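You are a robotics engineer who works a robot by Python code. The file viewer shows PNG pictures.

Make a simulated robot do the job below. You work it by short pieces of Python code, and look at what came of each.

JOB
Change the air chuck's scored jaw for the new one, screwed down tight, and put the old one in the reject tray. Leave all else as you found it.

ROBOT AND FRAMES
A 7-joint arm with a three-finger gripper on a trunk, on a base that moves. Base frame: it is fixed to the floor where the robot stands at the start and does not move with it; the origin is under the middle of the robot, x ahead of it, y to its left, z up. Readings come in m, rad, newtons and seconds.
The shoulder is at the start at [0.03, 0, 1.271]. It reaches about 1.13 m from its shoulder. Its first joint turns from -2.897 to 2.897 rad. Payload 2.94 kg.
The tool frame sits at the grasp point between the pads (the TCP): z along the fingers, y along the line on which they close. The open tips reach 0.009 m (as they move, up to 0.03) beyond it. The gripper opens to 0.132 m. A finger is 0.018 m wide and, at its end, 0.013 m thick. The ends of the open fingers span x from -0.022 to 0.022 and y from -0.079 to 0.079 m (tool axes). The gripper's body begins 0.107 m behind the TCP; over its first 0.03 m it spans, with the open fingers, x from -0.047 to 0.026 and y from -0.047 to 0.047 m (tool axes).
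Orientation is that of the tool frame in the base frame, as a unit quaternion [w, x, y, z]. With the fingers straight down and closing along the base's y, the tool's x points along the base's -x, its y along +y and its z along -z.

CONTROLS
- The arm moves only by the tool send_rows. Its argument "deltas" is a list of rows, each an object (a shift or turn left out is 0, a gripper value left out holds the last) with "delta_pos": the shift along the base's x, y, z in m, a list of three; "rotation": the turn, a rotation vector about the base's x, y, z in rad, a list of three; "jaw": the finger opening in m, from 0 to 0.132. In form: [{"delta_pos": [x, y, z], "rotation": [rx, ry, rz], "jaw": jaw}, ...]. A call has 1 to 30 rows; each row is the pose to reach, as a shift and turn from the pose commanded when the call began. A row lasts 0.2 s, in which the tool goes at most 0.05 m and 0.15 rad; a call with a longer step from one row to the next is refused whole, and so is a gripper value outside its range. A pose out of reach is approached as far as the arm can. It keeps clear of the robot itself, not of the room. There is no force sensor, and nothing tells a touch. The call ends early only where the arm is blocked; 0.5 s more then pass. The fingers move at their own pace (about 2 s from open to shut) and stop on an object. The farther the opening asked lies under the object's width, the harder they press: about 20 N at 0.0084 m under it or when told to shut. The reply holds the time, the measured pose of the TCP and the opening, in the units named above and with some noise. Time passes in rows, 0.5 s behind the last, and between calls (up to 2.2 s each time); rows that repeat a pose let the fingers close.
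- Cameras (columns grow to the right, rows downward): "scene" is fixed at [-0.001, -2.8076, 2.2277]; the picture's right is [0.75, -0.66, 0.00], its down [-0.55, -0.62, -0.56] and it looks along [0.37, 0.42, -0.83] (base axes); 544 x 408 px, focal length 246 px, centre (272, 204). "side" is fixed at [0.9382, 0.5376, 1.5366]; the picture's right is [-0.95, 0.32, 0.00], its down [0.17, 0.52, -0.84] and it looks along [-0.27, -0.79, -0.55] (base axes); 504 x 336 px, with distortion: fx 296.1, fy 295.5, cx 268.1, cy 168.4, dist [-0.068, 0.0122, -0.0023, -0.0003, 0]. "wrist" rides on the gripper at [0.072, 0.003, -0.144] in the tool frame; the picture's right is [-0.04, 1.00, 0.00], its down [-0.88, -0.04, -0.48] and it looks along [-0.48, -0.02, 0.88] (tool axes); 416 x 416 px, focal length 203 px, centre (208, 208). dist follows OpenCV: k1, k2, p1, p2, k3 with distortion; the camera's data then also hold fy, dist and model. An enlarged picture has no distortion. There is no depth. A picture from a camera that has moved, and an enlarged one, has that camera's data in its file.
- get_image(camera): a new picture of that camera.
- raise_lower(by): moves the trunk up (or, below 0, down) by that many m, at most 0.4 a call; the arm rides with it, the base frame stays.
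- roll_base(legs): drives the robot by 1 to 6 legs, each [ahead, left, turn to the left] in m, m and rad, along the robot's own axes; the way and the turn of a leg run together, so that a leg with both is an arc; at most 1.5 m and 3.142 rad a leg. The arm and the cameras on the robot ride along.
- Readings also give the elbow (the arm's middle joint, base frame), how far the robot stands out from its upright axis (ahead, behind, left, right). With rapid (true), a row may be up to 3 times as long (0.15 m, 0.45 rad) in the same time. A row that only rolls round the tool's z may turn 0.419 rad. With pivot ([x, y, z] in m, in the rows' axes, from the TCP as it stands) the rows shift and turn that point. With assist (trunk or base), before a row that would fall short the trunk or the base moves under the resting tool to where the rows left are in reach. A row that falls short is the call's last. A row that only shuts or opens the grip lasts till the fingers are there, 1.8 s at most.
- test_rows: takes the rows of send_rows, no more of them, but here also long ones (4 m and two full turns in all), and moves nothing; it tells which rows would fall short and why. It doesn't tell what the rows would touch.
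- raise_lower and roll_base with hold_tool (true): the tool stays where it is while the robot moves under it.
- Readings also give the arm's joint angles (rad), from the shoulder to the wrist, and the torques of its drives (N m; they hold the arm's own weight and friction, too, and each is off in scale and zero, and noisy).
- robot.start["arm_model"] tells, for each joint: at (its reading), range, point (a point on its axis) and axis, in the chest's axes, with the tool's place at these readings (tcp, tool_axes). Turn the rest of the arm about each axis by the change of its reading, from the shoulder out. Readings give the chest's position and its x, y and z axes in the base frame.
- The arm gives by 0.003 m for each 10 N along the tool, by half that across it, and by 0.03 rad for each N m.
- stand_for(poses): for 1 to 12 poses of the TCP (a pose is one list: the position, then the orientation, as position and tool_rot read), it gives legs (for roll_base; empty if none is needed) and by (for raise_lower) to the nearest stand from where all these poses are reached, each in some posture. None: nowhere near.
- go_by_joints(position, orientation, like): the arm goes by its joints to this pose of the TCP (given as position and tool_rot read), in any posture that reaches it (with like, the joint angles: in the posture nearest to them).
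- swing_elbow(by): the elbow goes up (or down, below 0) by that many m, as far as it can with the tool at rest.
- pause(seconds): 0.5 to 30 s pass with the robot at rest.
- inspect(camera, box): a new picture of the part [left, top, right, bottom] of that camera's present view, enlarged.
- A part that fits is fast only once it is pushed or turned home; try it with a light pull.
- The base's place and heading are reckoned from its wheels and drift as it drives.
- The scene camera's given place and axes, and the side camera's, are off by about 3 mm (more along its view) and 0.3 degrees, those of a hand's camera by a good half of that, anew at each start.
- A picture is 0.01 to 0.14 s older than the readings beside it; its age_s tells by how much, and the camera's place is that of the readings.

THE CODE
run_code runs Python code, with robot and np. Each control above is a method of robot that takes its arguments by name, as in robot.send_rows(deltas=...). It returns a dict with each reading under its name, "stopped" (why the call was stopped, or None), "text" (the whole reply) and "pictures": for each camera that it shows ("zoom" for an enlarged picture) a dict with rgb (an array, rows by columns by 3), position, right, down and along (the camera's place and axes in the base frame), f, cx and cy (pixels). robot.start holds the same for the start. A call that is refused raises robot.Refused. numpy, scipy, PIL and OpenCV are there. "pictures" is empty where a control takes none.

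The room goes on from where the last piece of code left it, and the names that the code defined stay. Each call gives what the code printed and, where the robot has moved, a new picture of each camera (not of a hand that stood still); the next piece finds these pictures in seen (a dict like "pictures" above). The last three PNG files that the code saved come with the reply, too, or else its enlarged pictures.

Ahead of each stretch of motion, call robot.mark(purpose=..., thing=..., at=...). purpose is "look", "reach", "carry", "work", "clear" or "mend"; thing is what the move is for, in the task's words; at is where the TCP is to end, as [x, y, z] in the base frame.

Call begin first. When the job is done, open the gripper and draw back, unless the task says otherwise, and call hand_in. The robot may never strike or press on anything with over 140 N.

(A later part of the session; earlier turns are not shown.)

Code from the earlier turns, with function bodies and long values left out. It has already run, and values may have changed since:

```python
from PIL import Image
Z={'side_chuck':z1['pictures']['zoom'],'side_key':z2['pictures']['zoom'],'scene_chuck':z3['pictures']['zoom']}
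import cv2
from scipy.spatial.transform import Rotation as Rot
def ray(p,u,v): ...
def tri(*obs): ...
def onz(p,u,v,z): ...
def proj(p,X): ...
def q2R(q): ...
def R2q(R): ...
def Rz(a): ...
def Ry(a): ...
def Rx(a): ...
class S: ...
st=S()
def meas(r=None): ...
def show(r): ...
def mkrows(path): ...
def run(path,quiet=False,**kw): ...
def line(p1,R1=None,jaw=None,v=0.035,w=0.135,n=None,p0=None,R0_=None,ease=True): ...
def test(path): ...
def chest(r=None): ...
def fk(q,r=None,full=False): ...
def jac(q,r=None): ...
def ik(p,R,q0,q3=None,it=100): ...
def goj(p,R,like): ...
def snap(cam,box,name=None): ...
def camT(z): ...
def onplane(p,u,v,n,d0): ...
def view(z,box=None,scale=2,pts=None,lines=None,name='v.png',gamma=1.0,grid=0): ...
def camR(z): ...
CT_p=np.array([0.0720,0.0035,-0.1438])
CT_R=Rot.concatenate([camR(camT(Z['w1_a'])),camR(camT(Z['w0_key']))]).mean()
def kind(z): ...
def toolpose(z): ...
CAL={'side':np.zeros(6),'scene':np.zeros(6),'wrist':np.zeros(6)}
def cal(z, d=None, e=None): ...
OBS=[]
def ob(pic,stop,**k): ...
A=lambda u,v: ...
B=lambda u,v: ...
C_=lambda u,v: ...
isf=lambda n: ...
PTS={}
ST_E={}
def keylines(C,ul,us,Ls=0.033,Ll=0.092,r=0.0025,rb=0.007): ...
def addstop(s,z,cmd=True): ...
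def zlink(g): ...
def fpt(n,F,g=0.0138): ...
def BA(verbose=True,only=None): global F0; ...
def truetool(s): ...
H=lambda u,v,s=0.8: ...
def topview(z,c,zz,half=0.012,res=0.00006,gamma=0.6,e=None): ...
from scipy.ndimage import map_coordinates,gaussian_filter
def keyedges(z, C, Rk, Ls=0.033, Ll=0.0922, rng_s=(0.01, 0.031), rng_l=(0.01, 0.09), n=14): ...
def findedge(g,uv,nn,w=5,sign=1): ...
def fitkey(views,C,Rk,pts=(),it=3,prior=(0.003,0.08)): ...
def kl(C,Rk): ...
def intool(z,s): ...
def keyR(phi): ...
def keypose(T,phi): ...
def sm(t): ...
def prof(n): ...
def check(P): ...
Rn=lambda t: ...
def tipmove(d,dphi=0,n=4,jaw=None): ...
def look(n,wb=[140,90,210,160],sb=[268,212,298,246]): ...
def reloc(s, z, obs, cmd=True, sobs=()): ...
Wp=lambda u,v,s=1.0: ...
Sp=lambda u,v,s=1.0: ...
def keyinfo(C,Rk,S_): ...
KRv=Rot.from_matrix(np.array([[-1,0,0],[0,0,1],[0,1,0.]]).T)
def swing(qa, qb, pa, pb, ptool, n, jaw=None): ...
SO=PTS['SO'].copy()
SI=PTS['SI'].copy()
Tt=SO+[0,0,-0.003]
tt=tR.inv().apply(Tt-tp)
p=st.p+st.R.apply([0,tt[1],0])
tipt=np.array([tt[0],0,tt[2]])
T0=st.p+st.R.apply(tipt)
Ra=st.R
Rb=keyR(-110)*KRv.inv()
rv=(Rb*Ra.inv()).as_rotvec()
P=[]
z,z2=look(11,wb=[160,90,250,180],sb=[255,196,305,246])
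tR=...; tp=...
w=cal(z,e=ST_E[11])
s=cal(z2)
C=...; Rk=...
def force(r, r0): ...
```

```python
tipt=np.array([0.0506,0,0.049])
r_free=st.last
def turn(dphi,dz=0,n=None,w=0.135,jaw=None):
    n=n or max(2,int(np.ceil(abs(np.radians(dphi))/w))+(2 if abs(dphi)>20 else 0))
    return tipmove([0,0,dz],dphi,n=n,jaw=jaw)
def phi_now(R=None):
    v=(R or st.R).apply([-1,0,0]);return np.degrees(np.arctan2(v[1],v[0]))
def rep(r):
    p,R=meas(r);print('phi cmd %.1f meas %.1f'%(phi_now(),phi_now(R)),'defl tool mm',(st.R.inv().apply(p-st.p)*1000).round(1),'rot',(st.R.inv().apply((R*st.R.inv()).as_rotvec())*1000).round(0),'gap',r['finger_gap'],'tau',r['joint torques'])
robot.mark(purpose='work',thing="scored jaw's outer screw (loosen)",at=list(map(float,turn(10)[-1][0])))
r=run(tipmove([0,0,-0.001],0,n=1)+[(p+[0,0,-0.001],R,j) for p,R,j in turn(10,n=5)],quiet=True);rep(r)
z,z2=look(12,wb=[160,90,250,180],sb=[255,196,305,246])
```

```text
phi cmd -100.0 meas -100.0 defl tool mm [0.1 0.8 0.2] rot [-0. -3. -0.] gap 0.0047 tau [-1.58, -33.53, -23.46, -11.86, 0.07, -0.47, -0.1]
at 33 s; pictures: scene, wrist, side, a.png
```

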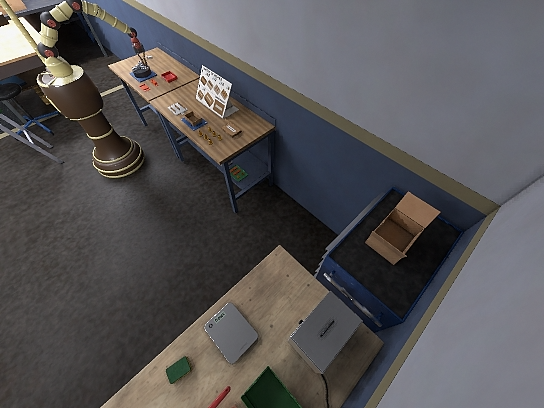

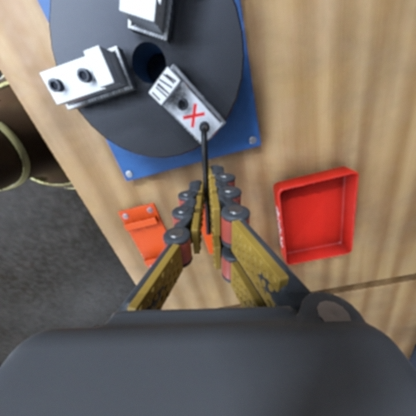

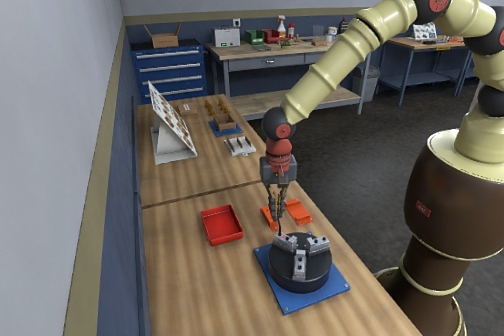

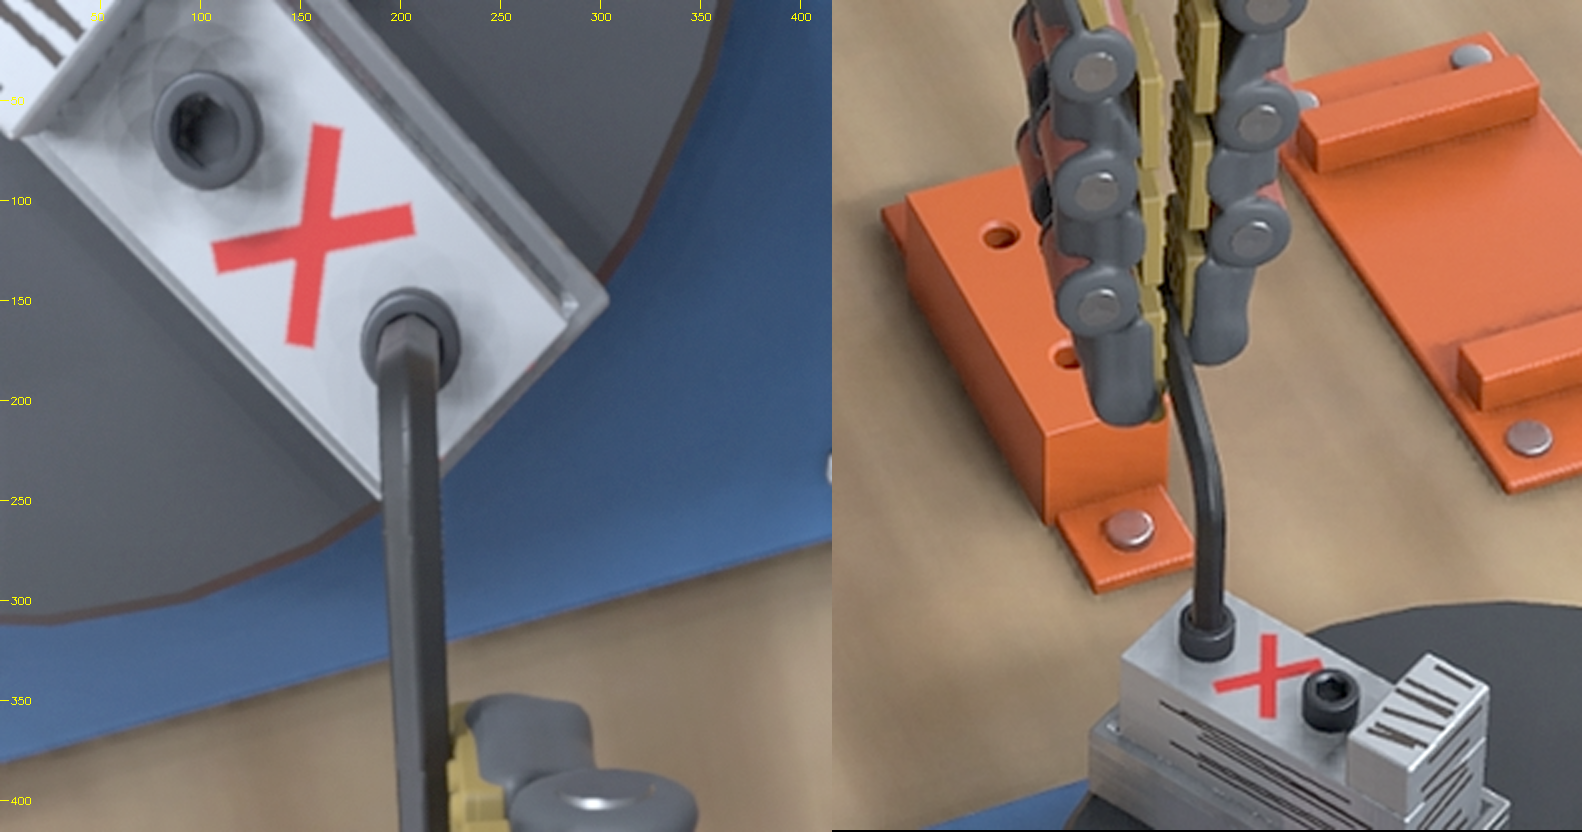

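```python
r=run(turn(12,n=5),quiet=True);rep(r)
z,z2=look(13,wb=[160,90,250,180],sb=[255,196,305,246])
```

```text
phi cmd -88.0 meas -88.1 defl tool mm [0.8 1.  0.2] rot [ 4. -1.  1.] gap 0.0047 tau [-2.33, -32.38, -22.46, -11.0, 0.48, -0.22, -0.13]
at 35 s; pictures: scene, wrist, side, a.png
```

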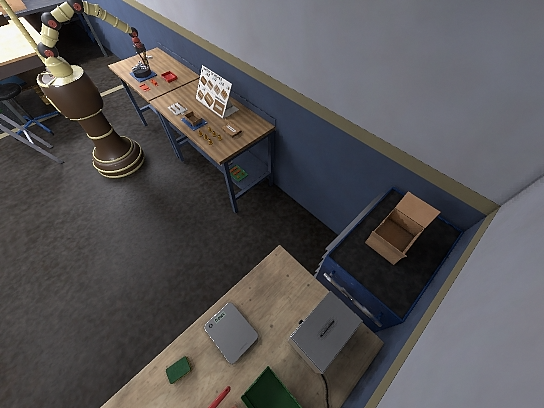

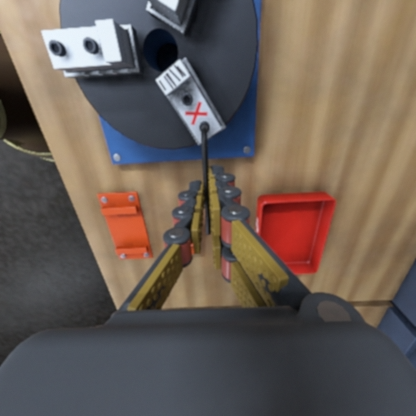

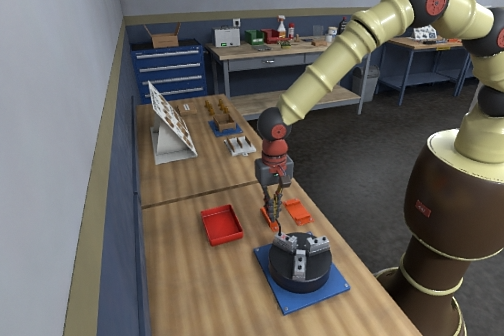

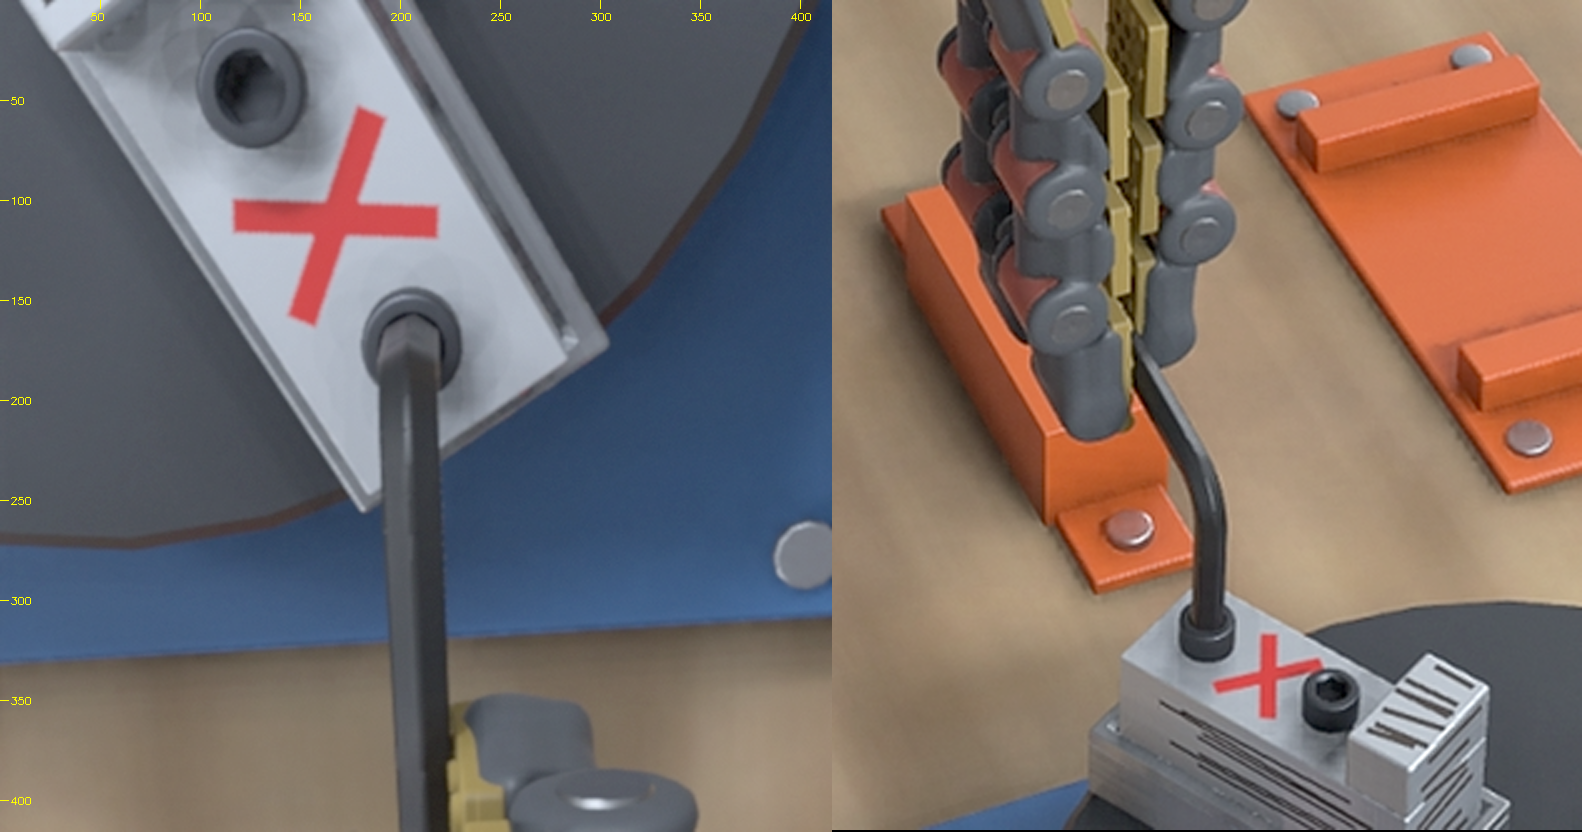

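```python
z=snap('wrist',[194,116,216,138],'w13b');z2=snap('side',[274,229,286,239],'s13b')
a=view(z,scale=2,name=None,gamma=0.5);b=view(z2,scale=2,name=None,gamma=0.5)
Image.fromarray(np.hstack([a,np.pad(b,((0,a.shape[0]-b.shape[0]),(0,0),(0,0)))])).save('a.png')
```

```text
at 35 s; pictures: a.png
```

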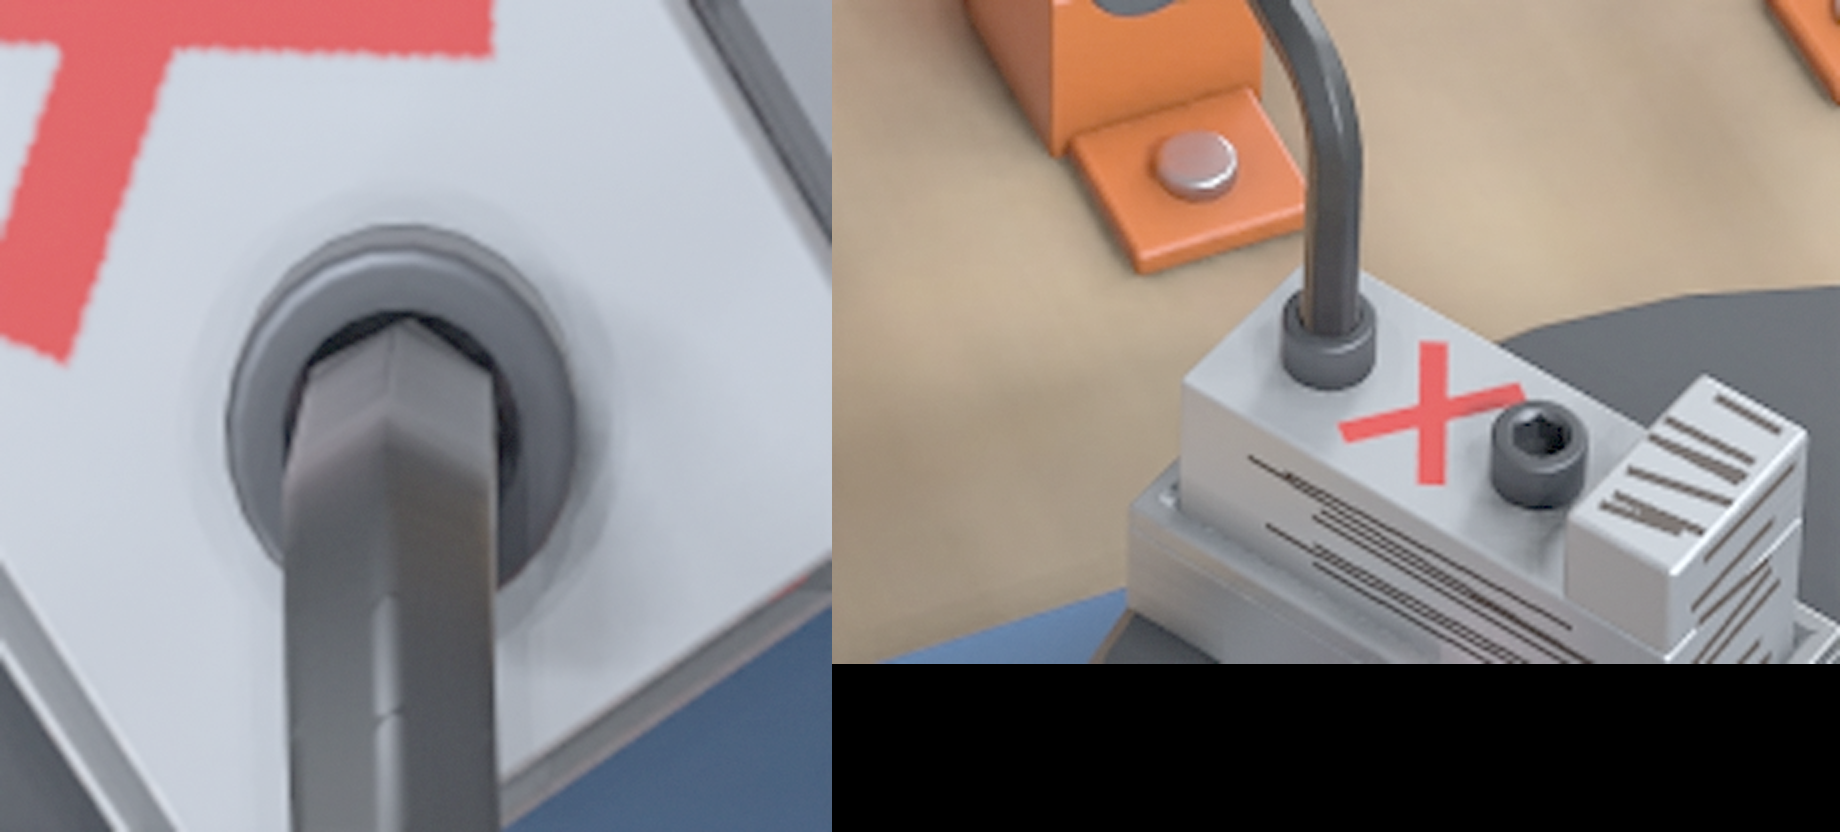

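```python
for d in(15,25):
    r=run(turn(d,n=4),quiet=True);rep(r)
z,z2=look(14,wb=[160,90,250,180],sb=[250,200,300,250])
```

```text
phi cmd -73.0 meas -73.1 defl tool mm [-0.3 -0.2  0.1] rot [-1. -2.  1.] gap 0.0047 tau [-2.19, -34.89, -23.31, -11.34, 0.11, 0.06, -0.13]
phi cmd -48.0 meas -47.6 defl tool mm [-0.7  0.1  0.4] rot [ 5. -2. -6.] gap 0.0047 tau [-1.3, -35.51, -23.61, -11.74, 0.28, -0.17, -0.09]
at 37 s; pictures: scene, wrist, side, a.png
```

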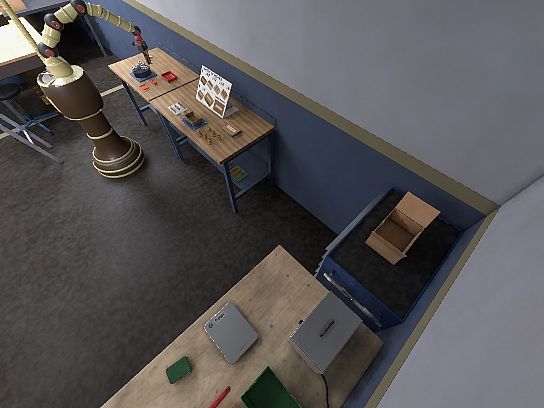

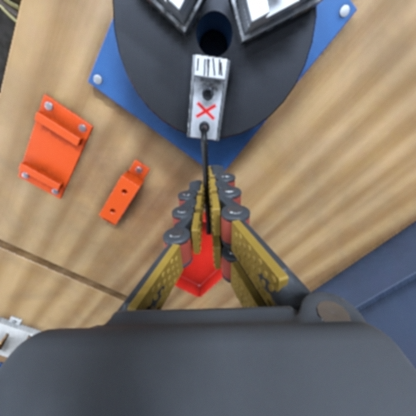

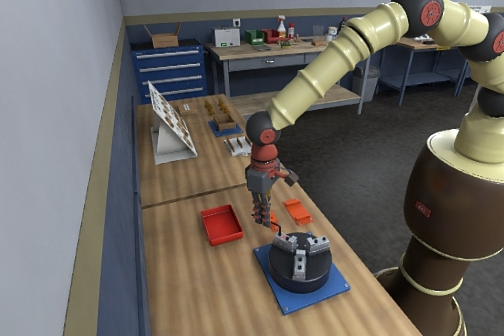

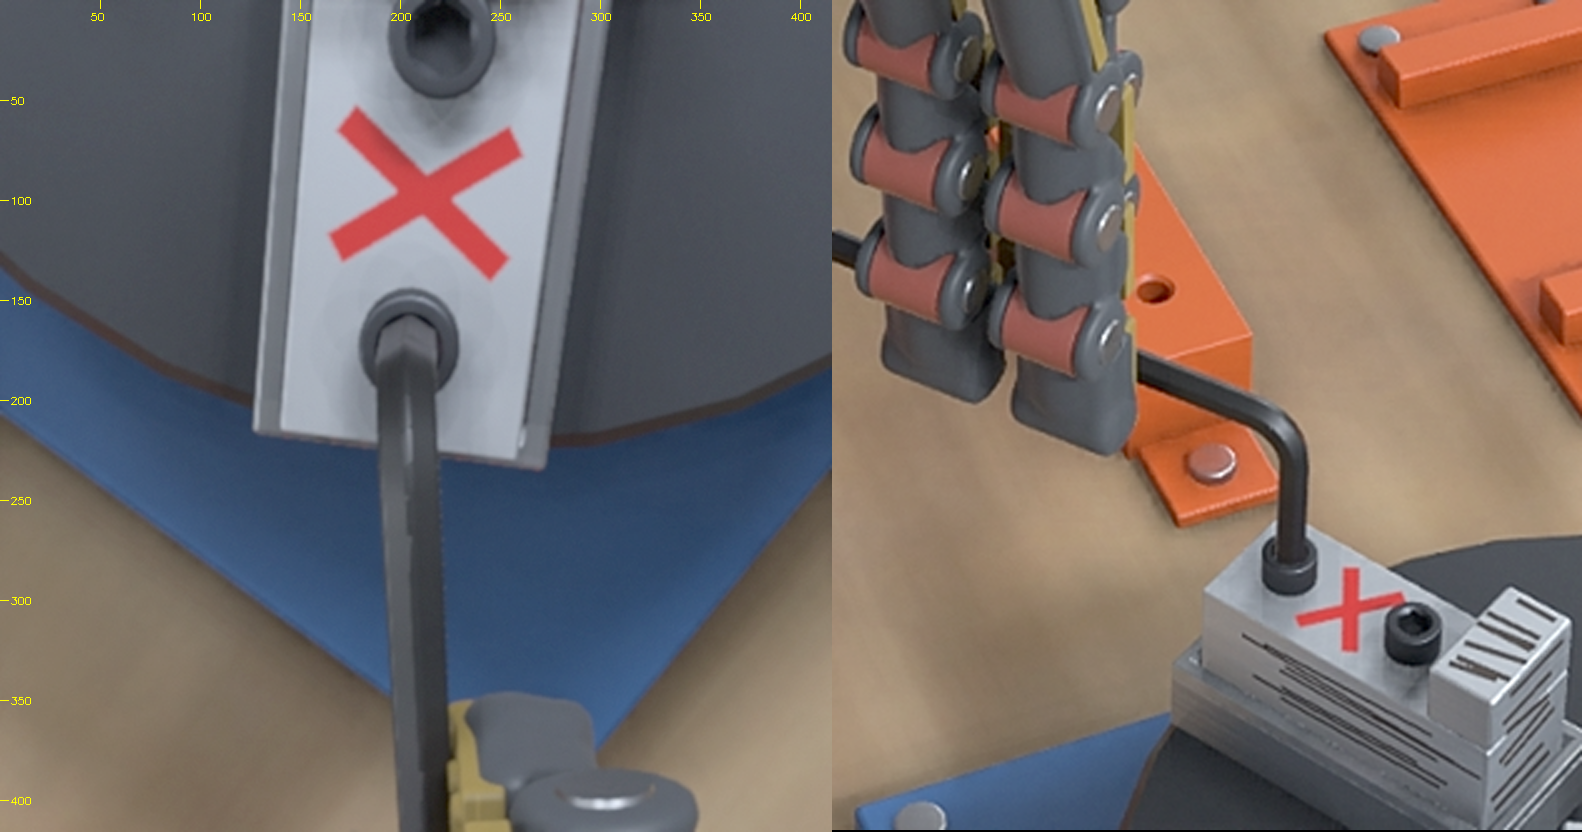

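```python
s=cal(z2)
tp,tR=reloc(14,z,[(z,'SI',*Wp(442,37)),(z,'SO',*Wp(409,342)),(z,'jc',*Wp(516,457)),(z,'jc2',*Wp(281,425)),(z,'r2',*Wp(547,470)),(z,'r3',*Wp(254,434))])
w=cal(z,e=ST_E[14]);Rk=keyR(-48);C=SO+[0,0,0.030]
C,Rk=fitkey([(w,dict(rng_l=(0.012,0.03),rng_s=None)),(s,dict(rng_l=(0.009,0.026),rng_s=(0.01,0.02)))],C,Rk,prior=(0.001,0.04),it=4,pts=[(w,[0,0.030,0],np.array(Wp(409,342)[:2]),1.0)])
keyinfo(C,Rk,SO);print(tR.inv().apply(C-tp)*1000,np.degrees((tR.inv()*Rk*KRv.inv()).as_rotvec()))
def sideview(z,c,half=0.012,res=0.00004,gamma=0.6):
    # picture resampled on the upright plane through c that faces the side camera
    z=cal(z);n=int(2*half/res);g=(np.arange(n)+0.5)*res-half
    h=c-z['position'];h[2]=0;h/=np.linalg.norm(h);rt=np.cross(h,[0,0,1])
    X=c+g[None,:,None]*rt-g[:,None,None]*np.array([0,0,1.])-z['position']
    d=X@z['along'];u=z['cx']+z['f']*(X@z['right'])/d-0.5;v=z['cy']+z['f']*(X@z['down'])/d-0.5
    im=cv2.remap(z['rgb'],u.astype(np.float32),v.astype(np.float32),cv2.INTER_CUBIC)
    return (255*(im/255.)**gamma).astype(np.uint8)
def headlow(z,c):
    # height (mm, from c) of the head's near lower rim, from the dark-to-bright edge under it
    im=sideview(z,c,half=0.016,res=0.00005,gamma=1).astype(float).mean(2);n=im.shape[0]
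    pr=gaussian_filter(im[:,n//2-25:n//2+25].mean(1),2);d=np.gradient(pr);i=int(np.argmax(d[n//3:]))+n//3
    return -((i+0.5)*0.05-16)
Z['s14b']=snap('side',[268,220,304,250])
for k in('side_bad','side_bad2','s6','s11','s13b','s14b'):print(k,headlow(Z[k],SO.copy()),headlow(Z[k],SI.copy()))
Image.fromarray(np.hstack([sideview(Z[k],SO.copy(),half=0.016,res=0.00008) for k in('side_bad2','s6','s14b')])).save('a.png')
```

```text
stop 14 tool [ 0.7465 -0.0567  0.9687] off cmd [ 0.1003 -0.3051 -0.8598] [-4.2623  2.0555  3.6319] res 2.65349304983107
edges 80 rms 0.5690333400164065 sd [0.1674 0.1836 0.2461 9.6787 9.7097 5.9007]
corner [ 0.7121 -0.0192  0.9541] phi -47.7 droop -0.3 roll -0.5 tip-S [-0.24  0.15 -2.92]
[50.9283 -0.1971 14.5221] [ 0.1991 -0.2415 -0.1219]
side_bad -10.425 -10.575000000000003
side_bad2 -10.375 -10.575000000000003
s6 -10.325000000000003 3.875
s11 -10.575000000000003 3.7249999999999996
s13b -10.425 -10.575000000000003
s14b -10.525000000000002 -2.775000000000002
at 37 s; pictures: a.png
```

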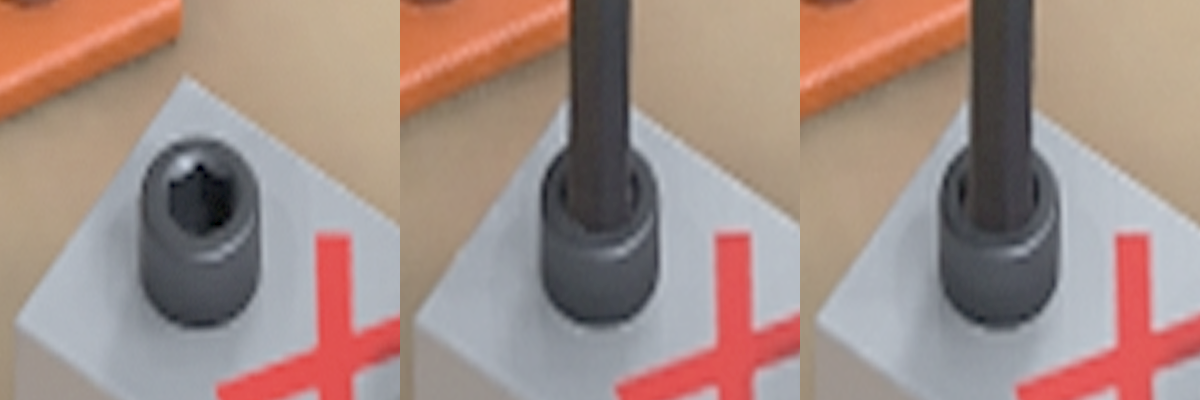

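```python
robot.mark(purpose='work',thing="scored jaw's outer screw (loosen)",at=list(map(float,turn(208)[-1][0])))
P=turn(208,dz=0.0006);check(P)
r=run(P,quiet=True);rep(r);print(r['joint angles'])
z,z2=look(15,wb=[160,90,250,180],sb=[262,205,312,255])
Z['s15b']=snap('side',[268,220,304,250])
Image.fromarray(np.hstack([sideview(Z[k],SO.copy(),half=0.016,res=0.00008) for k in('side_bad2','s14b','s15b')])).save('b.png')
print(headlow(Z['s15b'],SO.copy()))
```

```text
rows 29 max step [0.0067 0.1335]
phi cmd 160.0 meas 160.0 defl tool mm [-0.9 -1.1 -1. ] rot [-3. -6.  1.] gap 0.0047 tau [-0.49, -31.25, -22.91, -11.58, -0.36, -0.82, -0.06]
[0.003, 0.555, 0.483, 1.4, 0.002, 0.703, -2.796]
-9.875
at 43 s; pictures: scene, wrist, side, a.png, b.png
```

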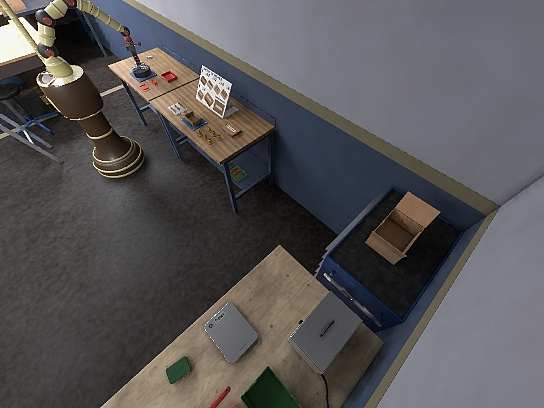

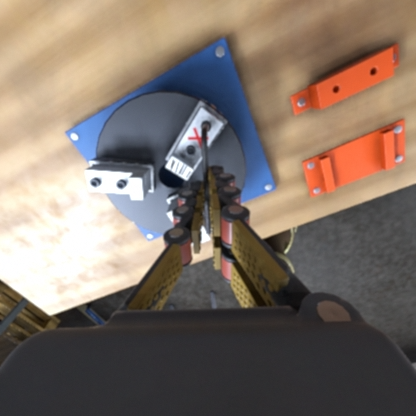

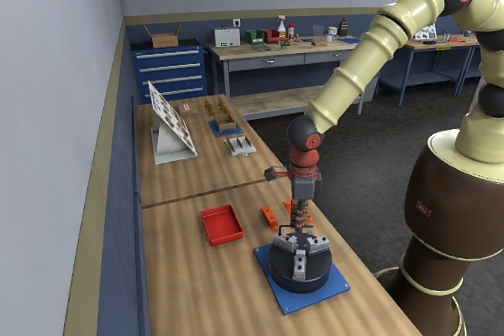

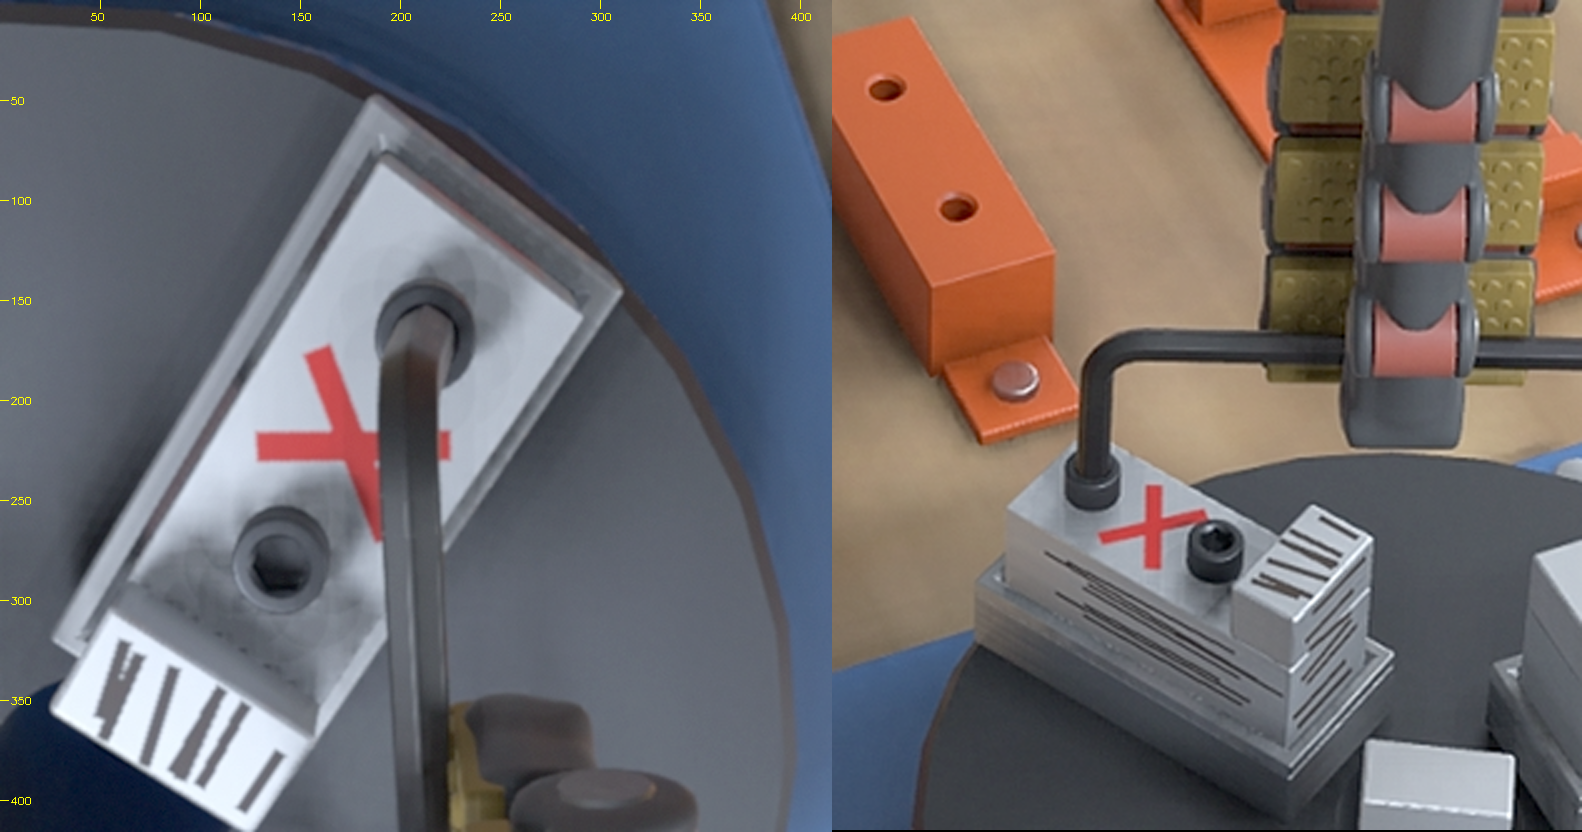

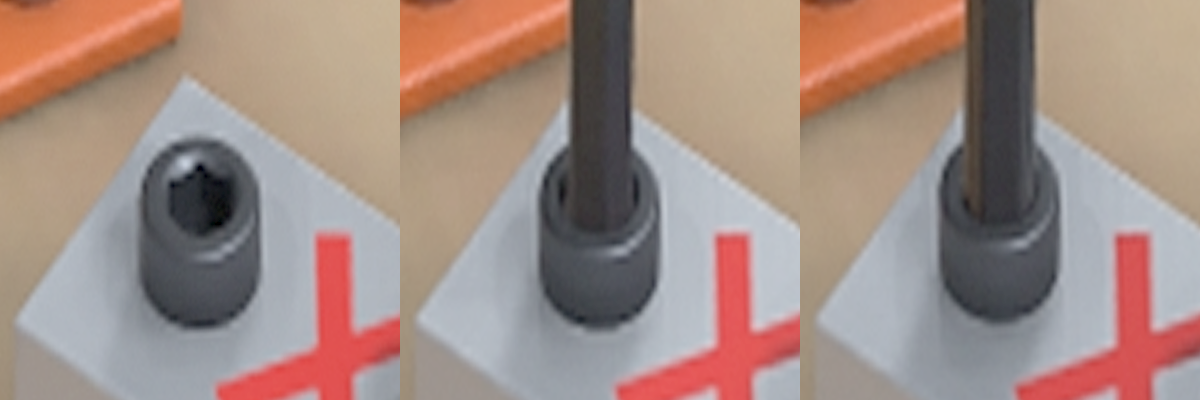

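```python
def tipcmd(): return st.p+st.R.apply(tipt)
def tpath(T0,phi0,segs):
    # segs: (dT, dphi, n, eased)
    P=[];T=np.array(T0,float);ph=phi0
    for d,dp,n,e in segs:
        for t in (prof(n) if e else np.arange(1,n+1)/n):
            R=keyR(ph+dp*t)*KRv.inv();P.append((T+np.array(d)*t-R.apply(tipt),R,None))
        T=T+np.array(d);ph+=dp
    return P
print(tipcmd(),SO)
st.phi=160.0
P=tpath(tipcmd(),160,[([0,0,0.009],0,2,0),([0,0,0],0,1,0),([0,0,0],-305,17,1),([0,0,-0.003],0,2,0)]);check(P)
robot.mark(purpose='work',thing="scored jaw's outer screw (set the key anew)",at=list(map(float,P[-1][0])))
r=run(P,quiet=True,rapid=True);rep(r);st.phi=-145.0;print(r['joint angles'],r['time_s'])
z,z2=look(16,wb=[170,90,240,160],sb=[264,210,304,250])
```

```text
[ 0.7126 -0.0188  0.9212] [ 0.7123 -0.0197  0.924 ]
rows 22 max step [0.0176 0.3502]
phi cmd -145.0 meas -145.0 defl tool mm [0.3 0.2 0.9] rot [-4. -1. -0.] gap 0.0047 tau [-0.61, -32.09, -23.04, -10.81, -0.15, -0.16, -0.14]
[0.075, 0.552, 0.492, 1.374, -0.003, 0.721, 2.456] 48.2
at 48 s; pictures: scene, wrist, side, a.png
```

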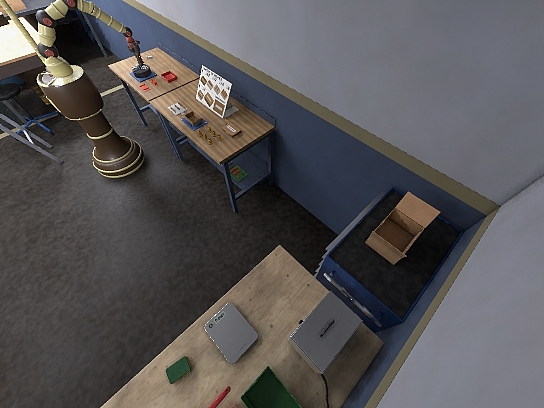

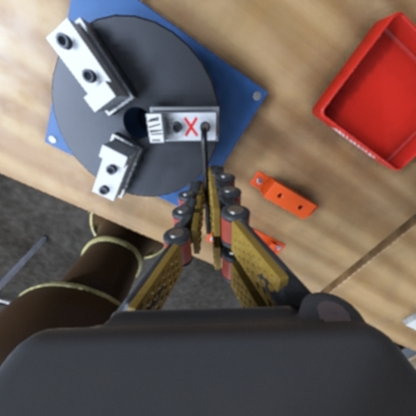

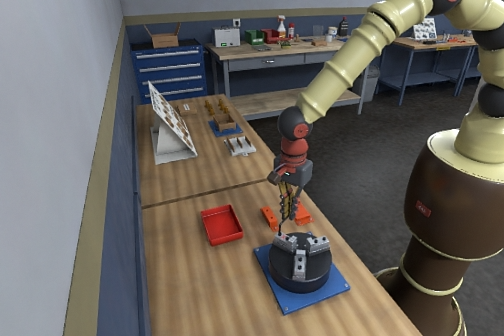

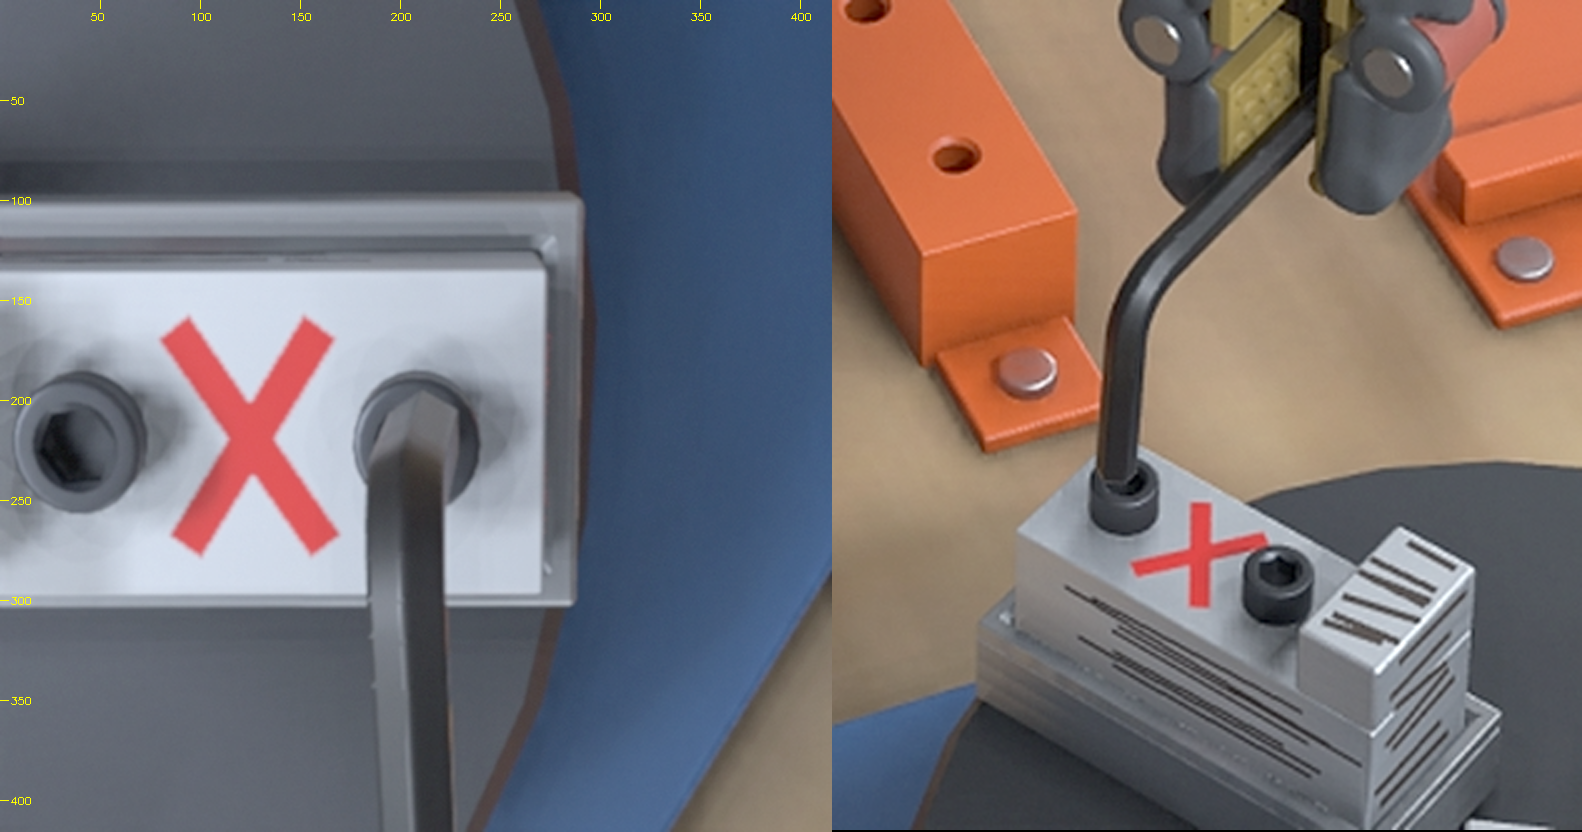

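```python
def toolcam(z):
    d=CAL['wrist'];M=(CT_R*Rot.from_rotvec(d[3:])).as_matrix()
    return dict(z,position=CT_p+CT_R.apply(d[:3]),right=M[:,0],down=M[:,1],along=M[:,2])
def projN(p,X):
    r=np.asarray(X)-p['position'];zz=r@p['along']
    return np.stack([p['cx']+p['f']*(r@p['right'])/zz,p['cy']+p['f']*(r@p['down'])/zz],-1)
def samp(g,uv): return map_coordinates(g,[uv[...,1]-0.5,uv[...,0]-0.5],order=1,mode='nearest')
def fithead(z,zt,xy0=(0.051,0.0005),rng=0.003,a0=-25,a1=205):
    # head's axis in the tool frame (tool upright), its top at tool z = zt
    c=toolcam(z);g=gaussian_filter(z['rgb'].astype(float).mean(2),0.8)
    an=np.radians(np.linspace(a0,a1,48));d3=np.stack([np.sin(an),np.cos(an),0*an],1)
    def outline(x,y):
        A_=projN(c,[x,y,zt+0.0005]+0.005*d3);B_=projN(c,[x,y,zt+0.0057]+0.005*d3)
        nn=A_-projN(c,[x,y,zt+0.0005]);nn/=np.linalg.norm(nn,axis=1)[:,None]
        return np.where(((B_-A_)*nn).sum(1)[:,None]>0,B_,A_),nn
    def score(x,y):
        uv,nn=outline(x,y);return np.clip(samp(g,uv+nn*1.2)-samp(g,uv-nn*1.2),-25,40).mean()
    best=np.array(xy0,float)
    for h,stp in((rng,0.0002),(0.0003,0.00004)):
        gs=np.arange(-h,h+1e-9,stp);sc=np.array([[score(best[0]+a,best[1]+b) for b in gs] for a in gs]);i,j=np.unravel_index(sc.argmax(),sc.shape);best=best+[gs[i],gs[j]]
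    return best,sc.max(),outline(*best)[0]
def fittip(z,xy0,zt,rng=0.0015):
    c=toolcam(z);gs_=[gaussian_filter(z['rgb'][:,:,k].astype(float),0.7) for k in range(3)]
    rc=0.0025/np.cos(np.pi/6);V=np.array([[rc*np.cos(k*np.pi/3),rc*np.sin(k*np.pi/3),0] for k in(-1,0,1)])
    ts=np.linspace(0.1,0.9,9)[:,None]
    def outline(x,y):
        T=np.array([x,y,zt]);Cn=np.array([0.0510,-0.0002,zt-0.033]);up=(Cn-T)*0.55
        segs=[(T+V[0],T+V[1]),(T+V[1],T+V[2]),(T+V[2],T+V[2]+up),(T+V[0]+up*0.5,T+V[0])]
        U=[];N=[]
        for a,b in segs:
            U.append(projN(c,a+(b-a)*ts));d=U[-1][-1]-U[-1][0];d/=np.linalg.norm(d);N.append(np.tile([d[1],-d[0]],(9,1)))
        return np.vstack(U),np.vstack(N)
    def score(x,y):
        uv,nn=outline(x,y);D=np.stack([samp(g,uv+nn)-samp(g,uv-nn) for g in gs_],1)
        return np.clip(np.linalg.norm(D,axis=1),0,30).mean()
    best=np.array(xy0,float)
    for h,stp in((rng,0.0001),(0.00015,0.00003)):
        gs=np.arange(-h,h+1e-9,stp);sc=np.array([[score(best[0]+a,best[1]+b) for b in gs] for a in gs]);i,j=np.unravel_index(sc.argmax(),sc.shape);best=best+[gs[i],gs[j]]
    return best,sc.max(),outline(*best)[0]
def panel(z,uvs,box=[140,150,280,290],scale=4,gamma=0.6):
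    im=view(z,box=box,scale=scale,name=None,gamma=gamma)
    for uv,col in uvs:
        for u,v in uv:cv2.circle(im,(int((u-box[0])*scale),int((v-box[1])*scale)),1,col,-1)
    return im
tz=0.0482
h,hs,hu=fithead(z,tz+0.002);t,ts_,tu=fittip(z,(0.0515,0.001),tz)
print('head',h*1000,hs,'tip',t*1000,ts_)
Image.fromarray(np.hstack([panel(z,[]),panel(z,[(hu,(0,255,0)),(tu,(255,255,0))]),sideview(z2,SO.copy(),half=0.014,res=0.00005)])).save('a.png')
s=cal(z2);Rk=keyR(-145);C=SO+[0,0,0.036]
C,Rk=fitkey([(s,dict(rng_l=(0.009,0.026),rng_s=(0.01,0.028))),(cal(z),dict(rng_l=(0.012,0.025),rng_s=None))],C,Rk,prior=(0.002,0.03),it=4)
keyinfo(C,Rk,SO);print(headlow(z2,SO.copy()))
```

```text
head [49.66  0.24] 34.325647444840314 tip [51.03  1.03] 26.452265785849598
edges 62 rms 0.635189445786469 sd [ 0.3219  0.3723  0.4008 27.4135 14.2425 11.6597]
corner [ 0.7132 -0.018   0.9613] phi -144.6 droop 0.3 roll 2.1 tip-S [1.7  0.85 4.32]
-9.975000000000001
at 48 s; pictures: a.png
```

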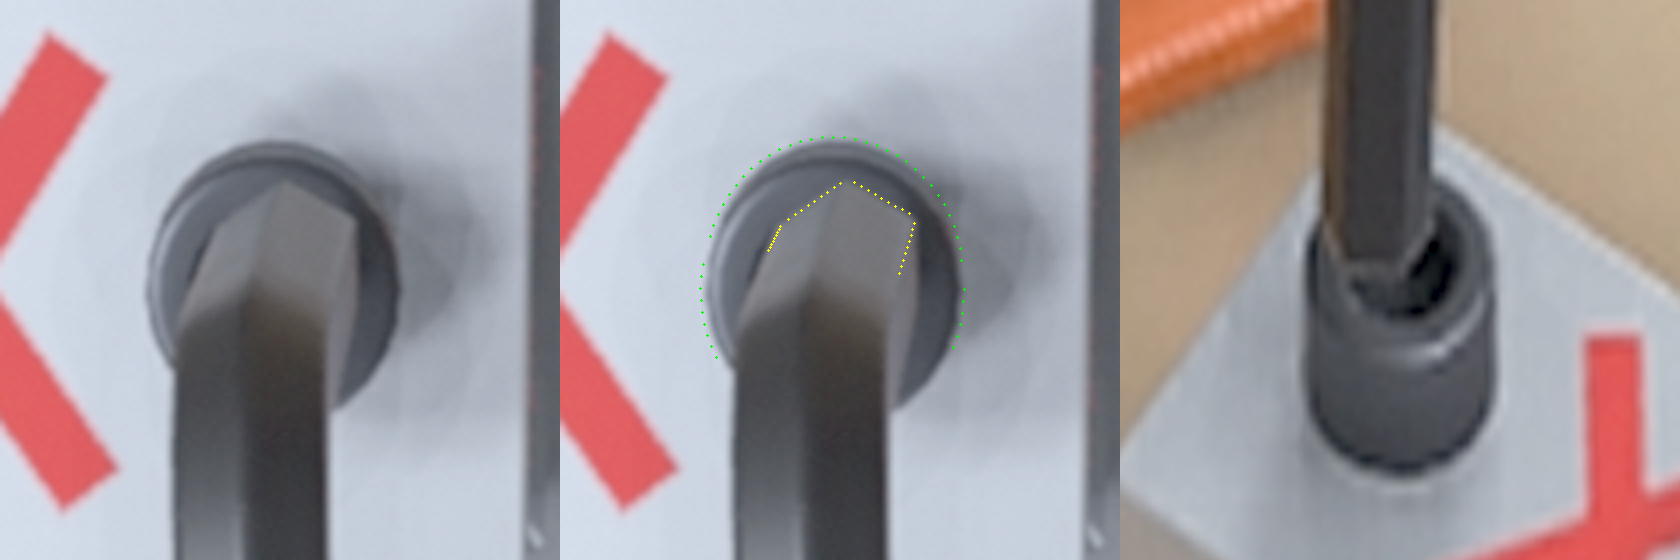

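```python
def fithead(z,zt,xy0=(0.051,0.0005),rng=0.003,a0=-25,a1=205,rad=0.00483):
    c=toolcam(z);g=gaussian_filter(z['rgb'].astype(float).mean(2),0.8)
    an=np.radians(np.linspace(a0,a1,48));d3=np.stack([np.sin(an),np.cos(an),0*an],1)
    def outline(x,y):
        A_=projN(c,[x,y,zt+0.0005]+rad*d3);B_=projN(c,[x,y,zt+0.0057]+rad*d3)
        nn=A_-projN(c,[x,y,zt+0.0005]);nn/=np.linalg.norm(nn,axis=1)[:,None]
        return np.where(((B_-A_)*nn).sum(1)[:,None]>0,B_,A_),nn
    def score(x,y):
        uv,nn=outline(x,y);return np.clip(samp(g,uv+nn*1.2)-samp(g,uv-nn*1.2),-25,60).mean()
    best=np.array(xy0,float)
    for h,stp in((rng,0.0002),(0.0003,0.00004)):
        gs=np.arange(-h,h+1e-9,stp);sc=np.array([[score(best[0]+a,best[1]+b) for b in gs] for a in gs]);i,j=np.unravel_index(sc.argmax(),sc.shape);best=best+[gs[i],gs[j]]
    return best,sc.max(),outline(*best)[0]
def keyheight(z2,Sxy,phi,zc0):
    # height of the key's long leg from the side camera, the short leg being taken as standing over Sxy
    s=cal(z2);g=gaussian_filter(s['rgb'].astype(float).max(2),0.8);Rk=keyR(phi);M=Rk.as_matrix()
    E=keyedges(s,np.r_[Sxy[:2],zc0],Rk,rng_l=(0.009,0.022),rng_s=None,n=10);X=np.array([e[0] for e in E])@M.T;N=np.array([e[1] for e in E])
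    E2=keyedges(s,np.r_[Sxy[:2],zc0],Rk,rng_l=None,rng_s=(0.01,0.02),n=8);X2=np.array([e[0] for e in E2])@M.T;N2=np.array([e[1] for e in E2])
    sc=lambda X,N,C:np.clip(samp(g,projN(s,C+X)+N)-samp(g,projN(s,C+X)-N),-20,40).mean()
    h=np.r_[Sxy[:2]-s['position'][:2],0];h/=np.linalg.norm(h);rt=np.cross(h,[0,0,1])
    ds=np.arange(-0.003,0.003,0.00005);d=ds[np.argmax([sc(X2,N2,np.r_[Sxy[:2],zc0]+rt*d) for d in ds])]
    zs=zc0+np.arange(-0.005,0.005,0.00005);v=[sc(X,N,np.r_[Sxy[:2],q]+rt*d) for q in zs]
    return zs[int(np.argmax(v))],d,max(v)
print(keyheight(z2,SO,-145,0.96))
tipt=np.array([0.0510,0.0005,0.048])
h,hs,hu=fithead(z,0.048+0.0038);print(h*1000,hs)
d=st.R.apply(np.r_[h-t,0]);print('corr',d*1000)
rise={'SO':0.0005,'SI':0.0}
T0=tipcmd();zs=SO[2]+rise['SO']-0.0037
P=tpath(T0,-145,[(d+[0,0,-0.001],0,2,0),([0,0,zs-T0[2]+0.001],0,4,0)])
r=run(P,quiet=True);rep(r)
z=snap('wrist',[170,90,240,160]);z2=snap('side',[264,210,304,250])
zc,dd,v=keyheight(z2,SO,-145,0.955);print('depth',(SO[2]+rise['SO']-(zc-0.033))*1000,dd*1000,v)
h,hs,hu=fithead(z,0.048-0.003);print(h*1000,hs)
Image.fromarray(np.hstack([panel(z,[(hu,(0,255,0))],scale=3),sideview(z2,SO.copy(),half=0.0126,res=0.00006)[:420]])).save('a.png')
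```

```text
(np.float64(0.9579), np.float64(-0.0007499999999999942), np.float64(36.02284644253023))
[49.58  0.2 ] 46.50995215037823
corr [-1.6638 -0.1518  0.    ]
phi cmd -145.0 meas -145.1 defl tool mm [-1.2  0.9 -0.4] rot [-4.  1.  2.] gap 0.0047 tau [-0.68, -31.21, -21.59, -10.38, 0.08, -0.22, -0.17]
depth 4.660895074221516 0.7000000000000096 35.9007617964627
[50.98  0.96] 41.82859894918965
at 50 s; pictures: scene, wrist, side, a.png
```

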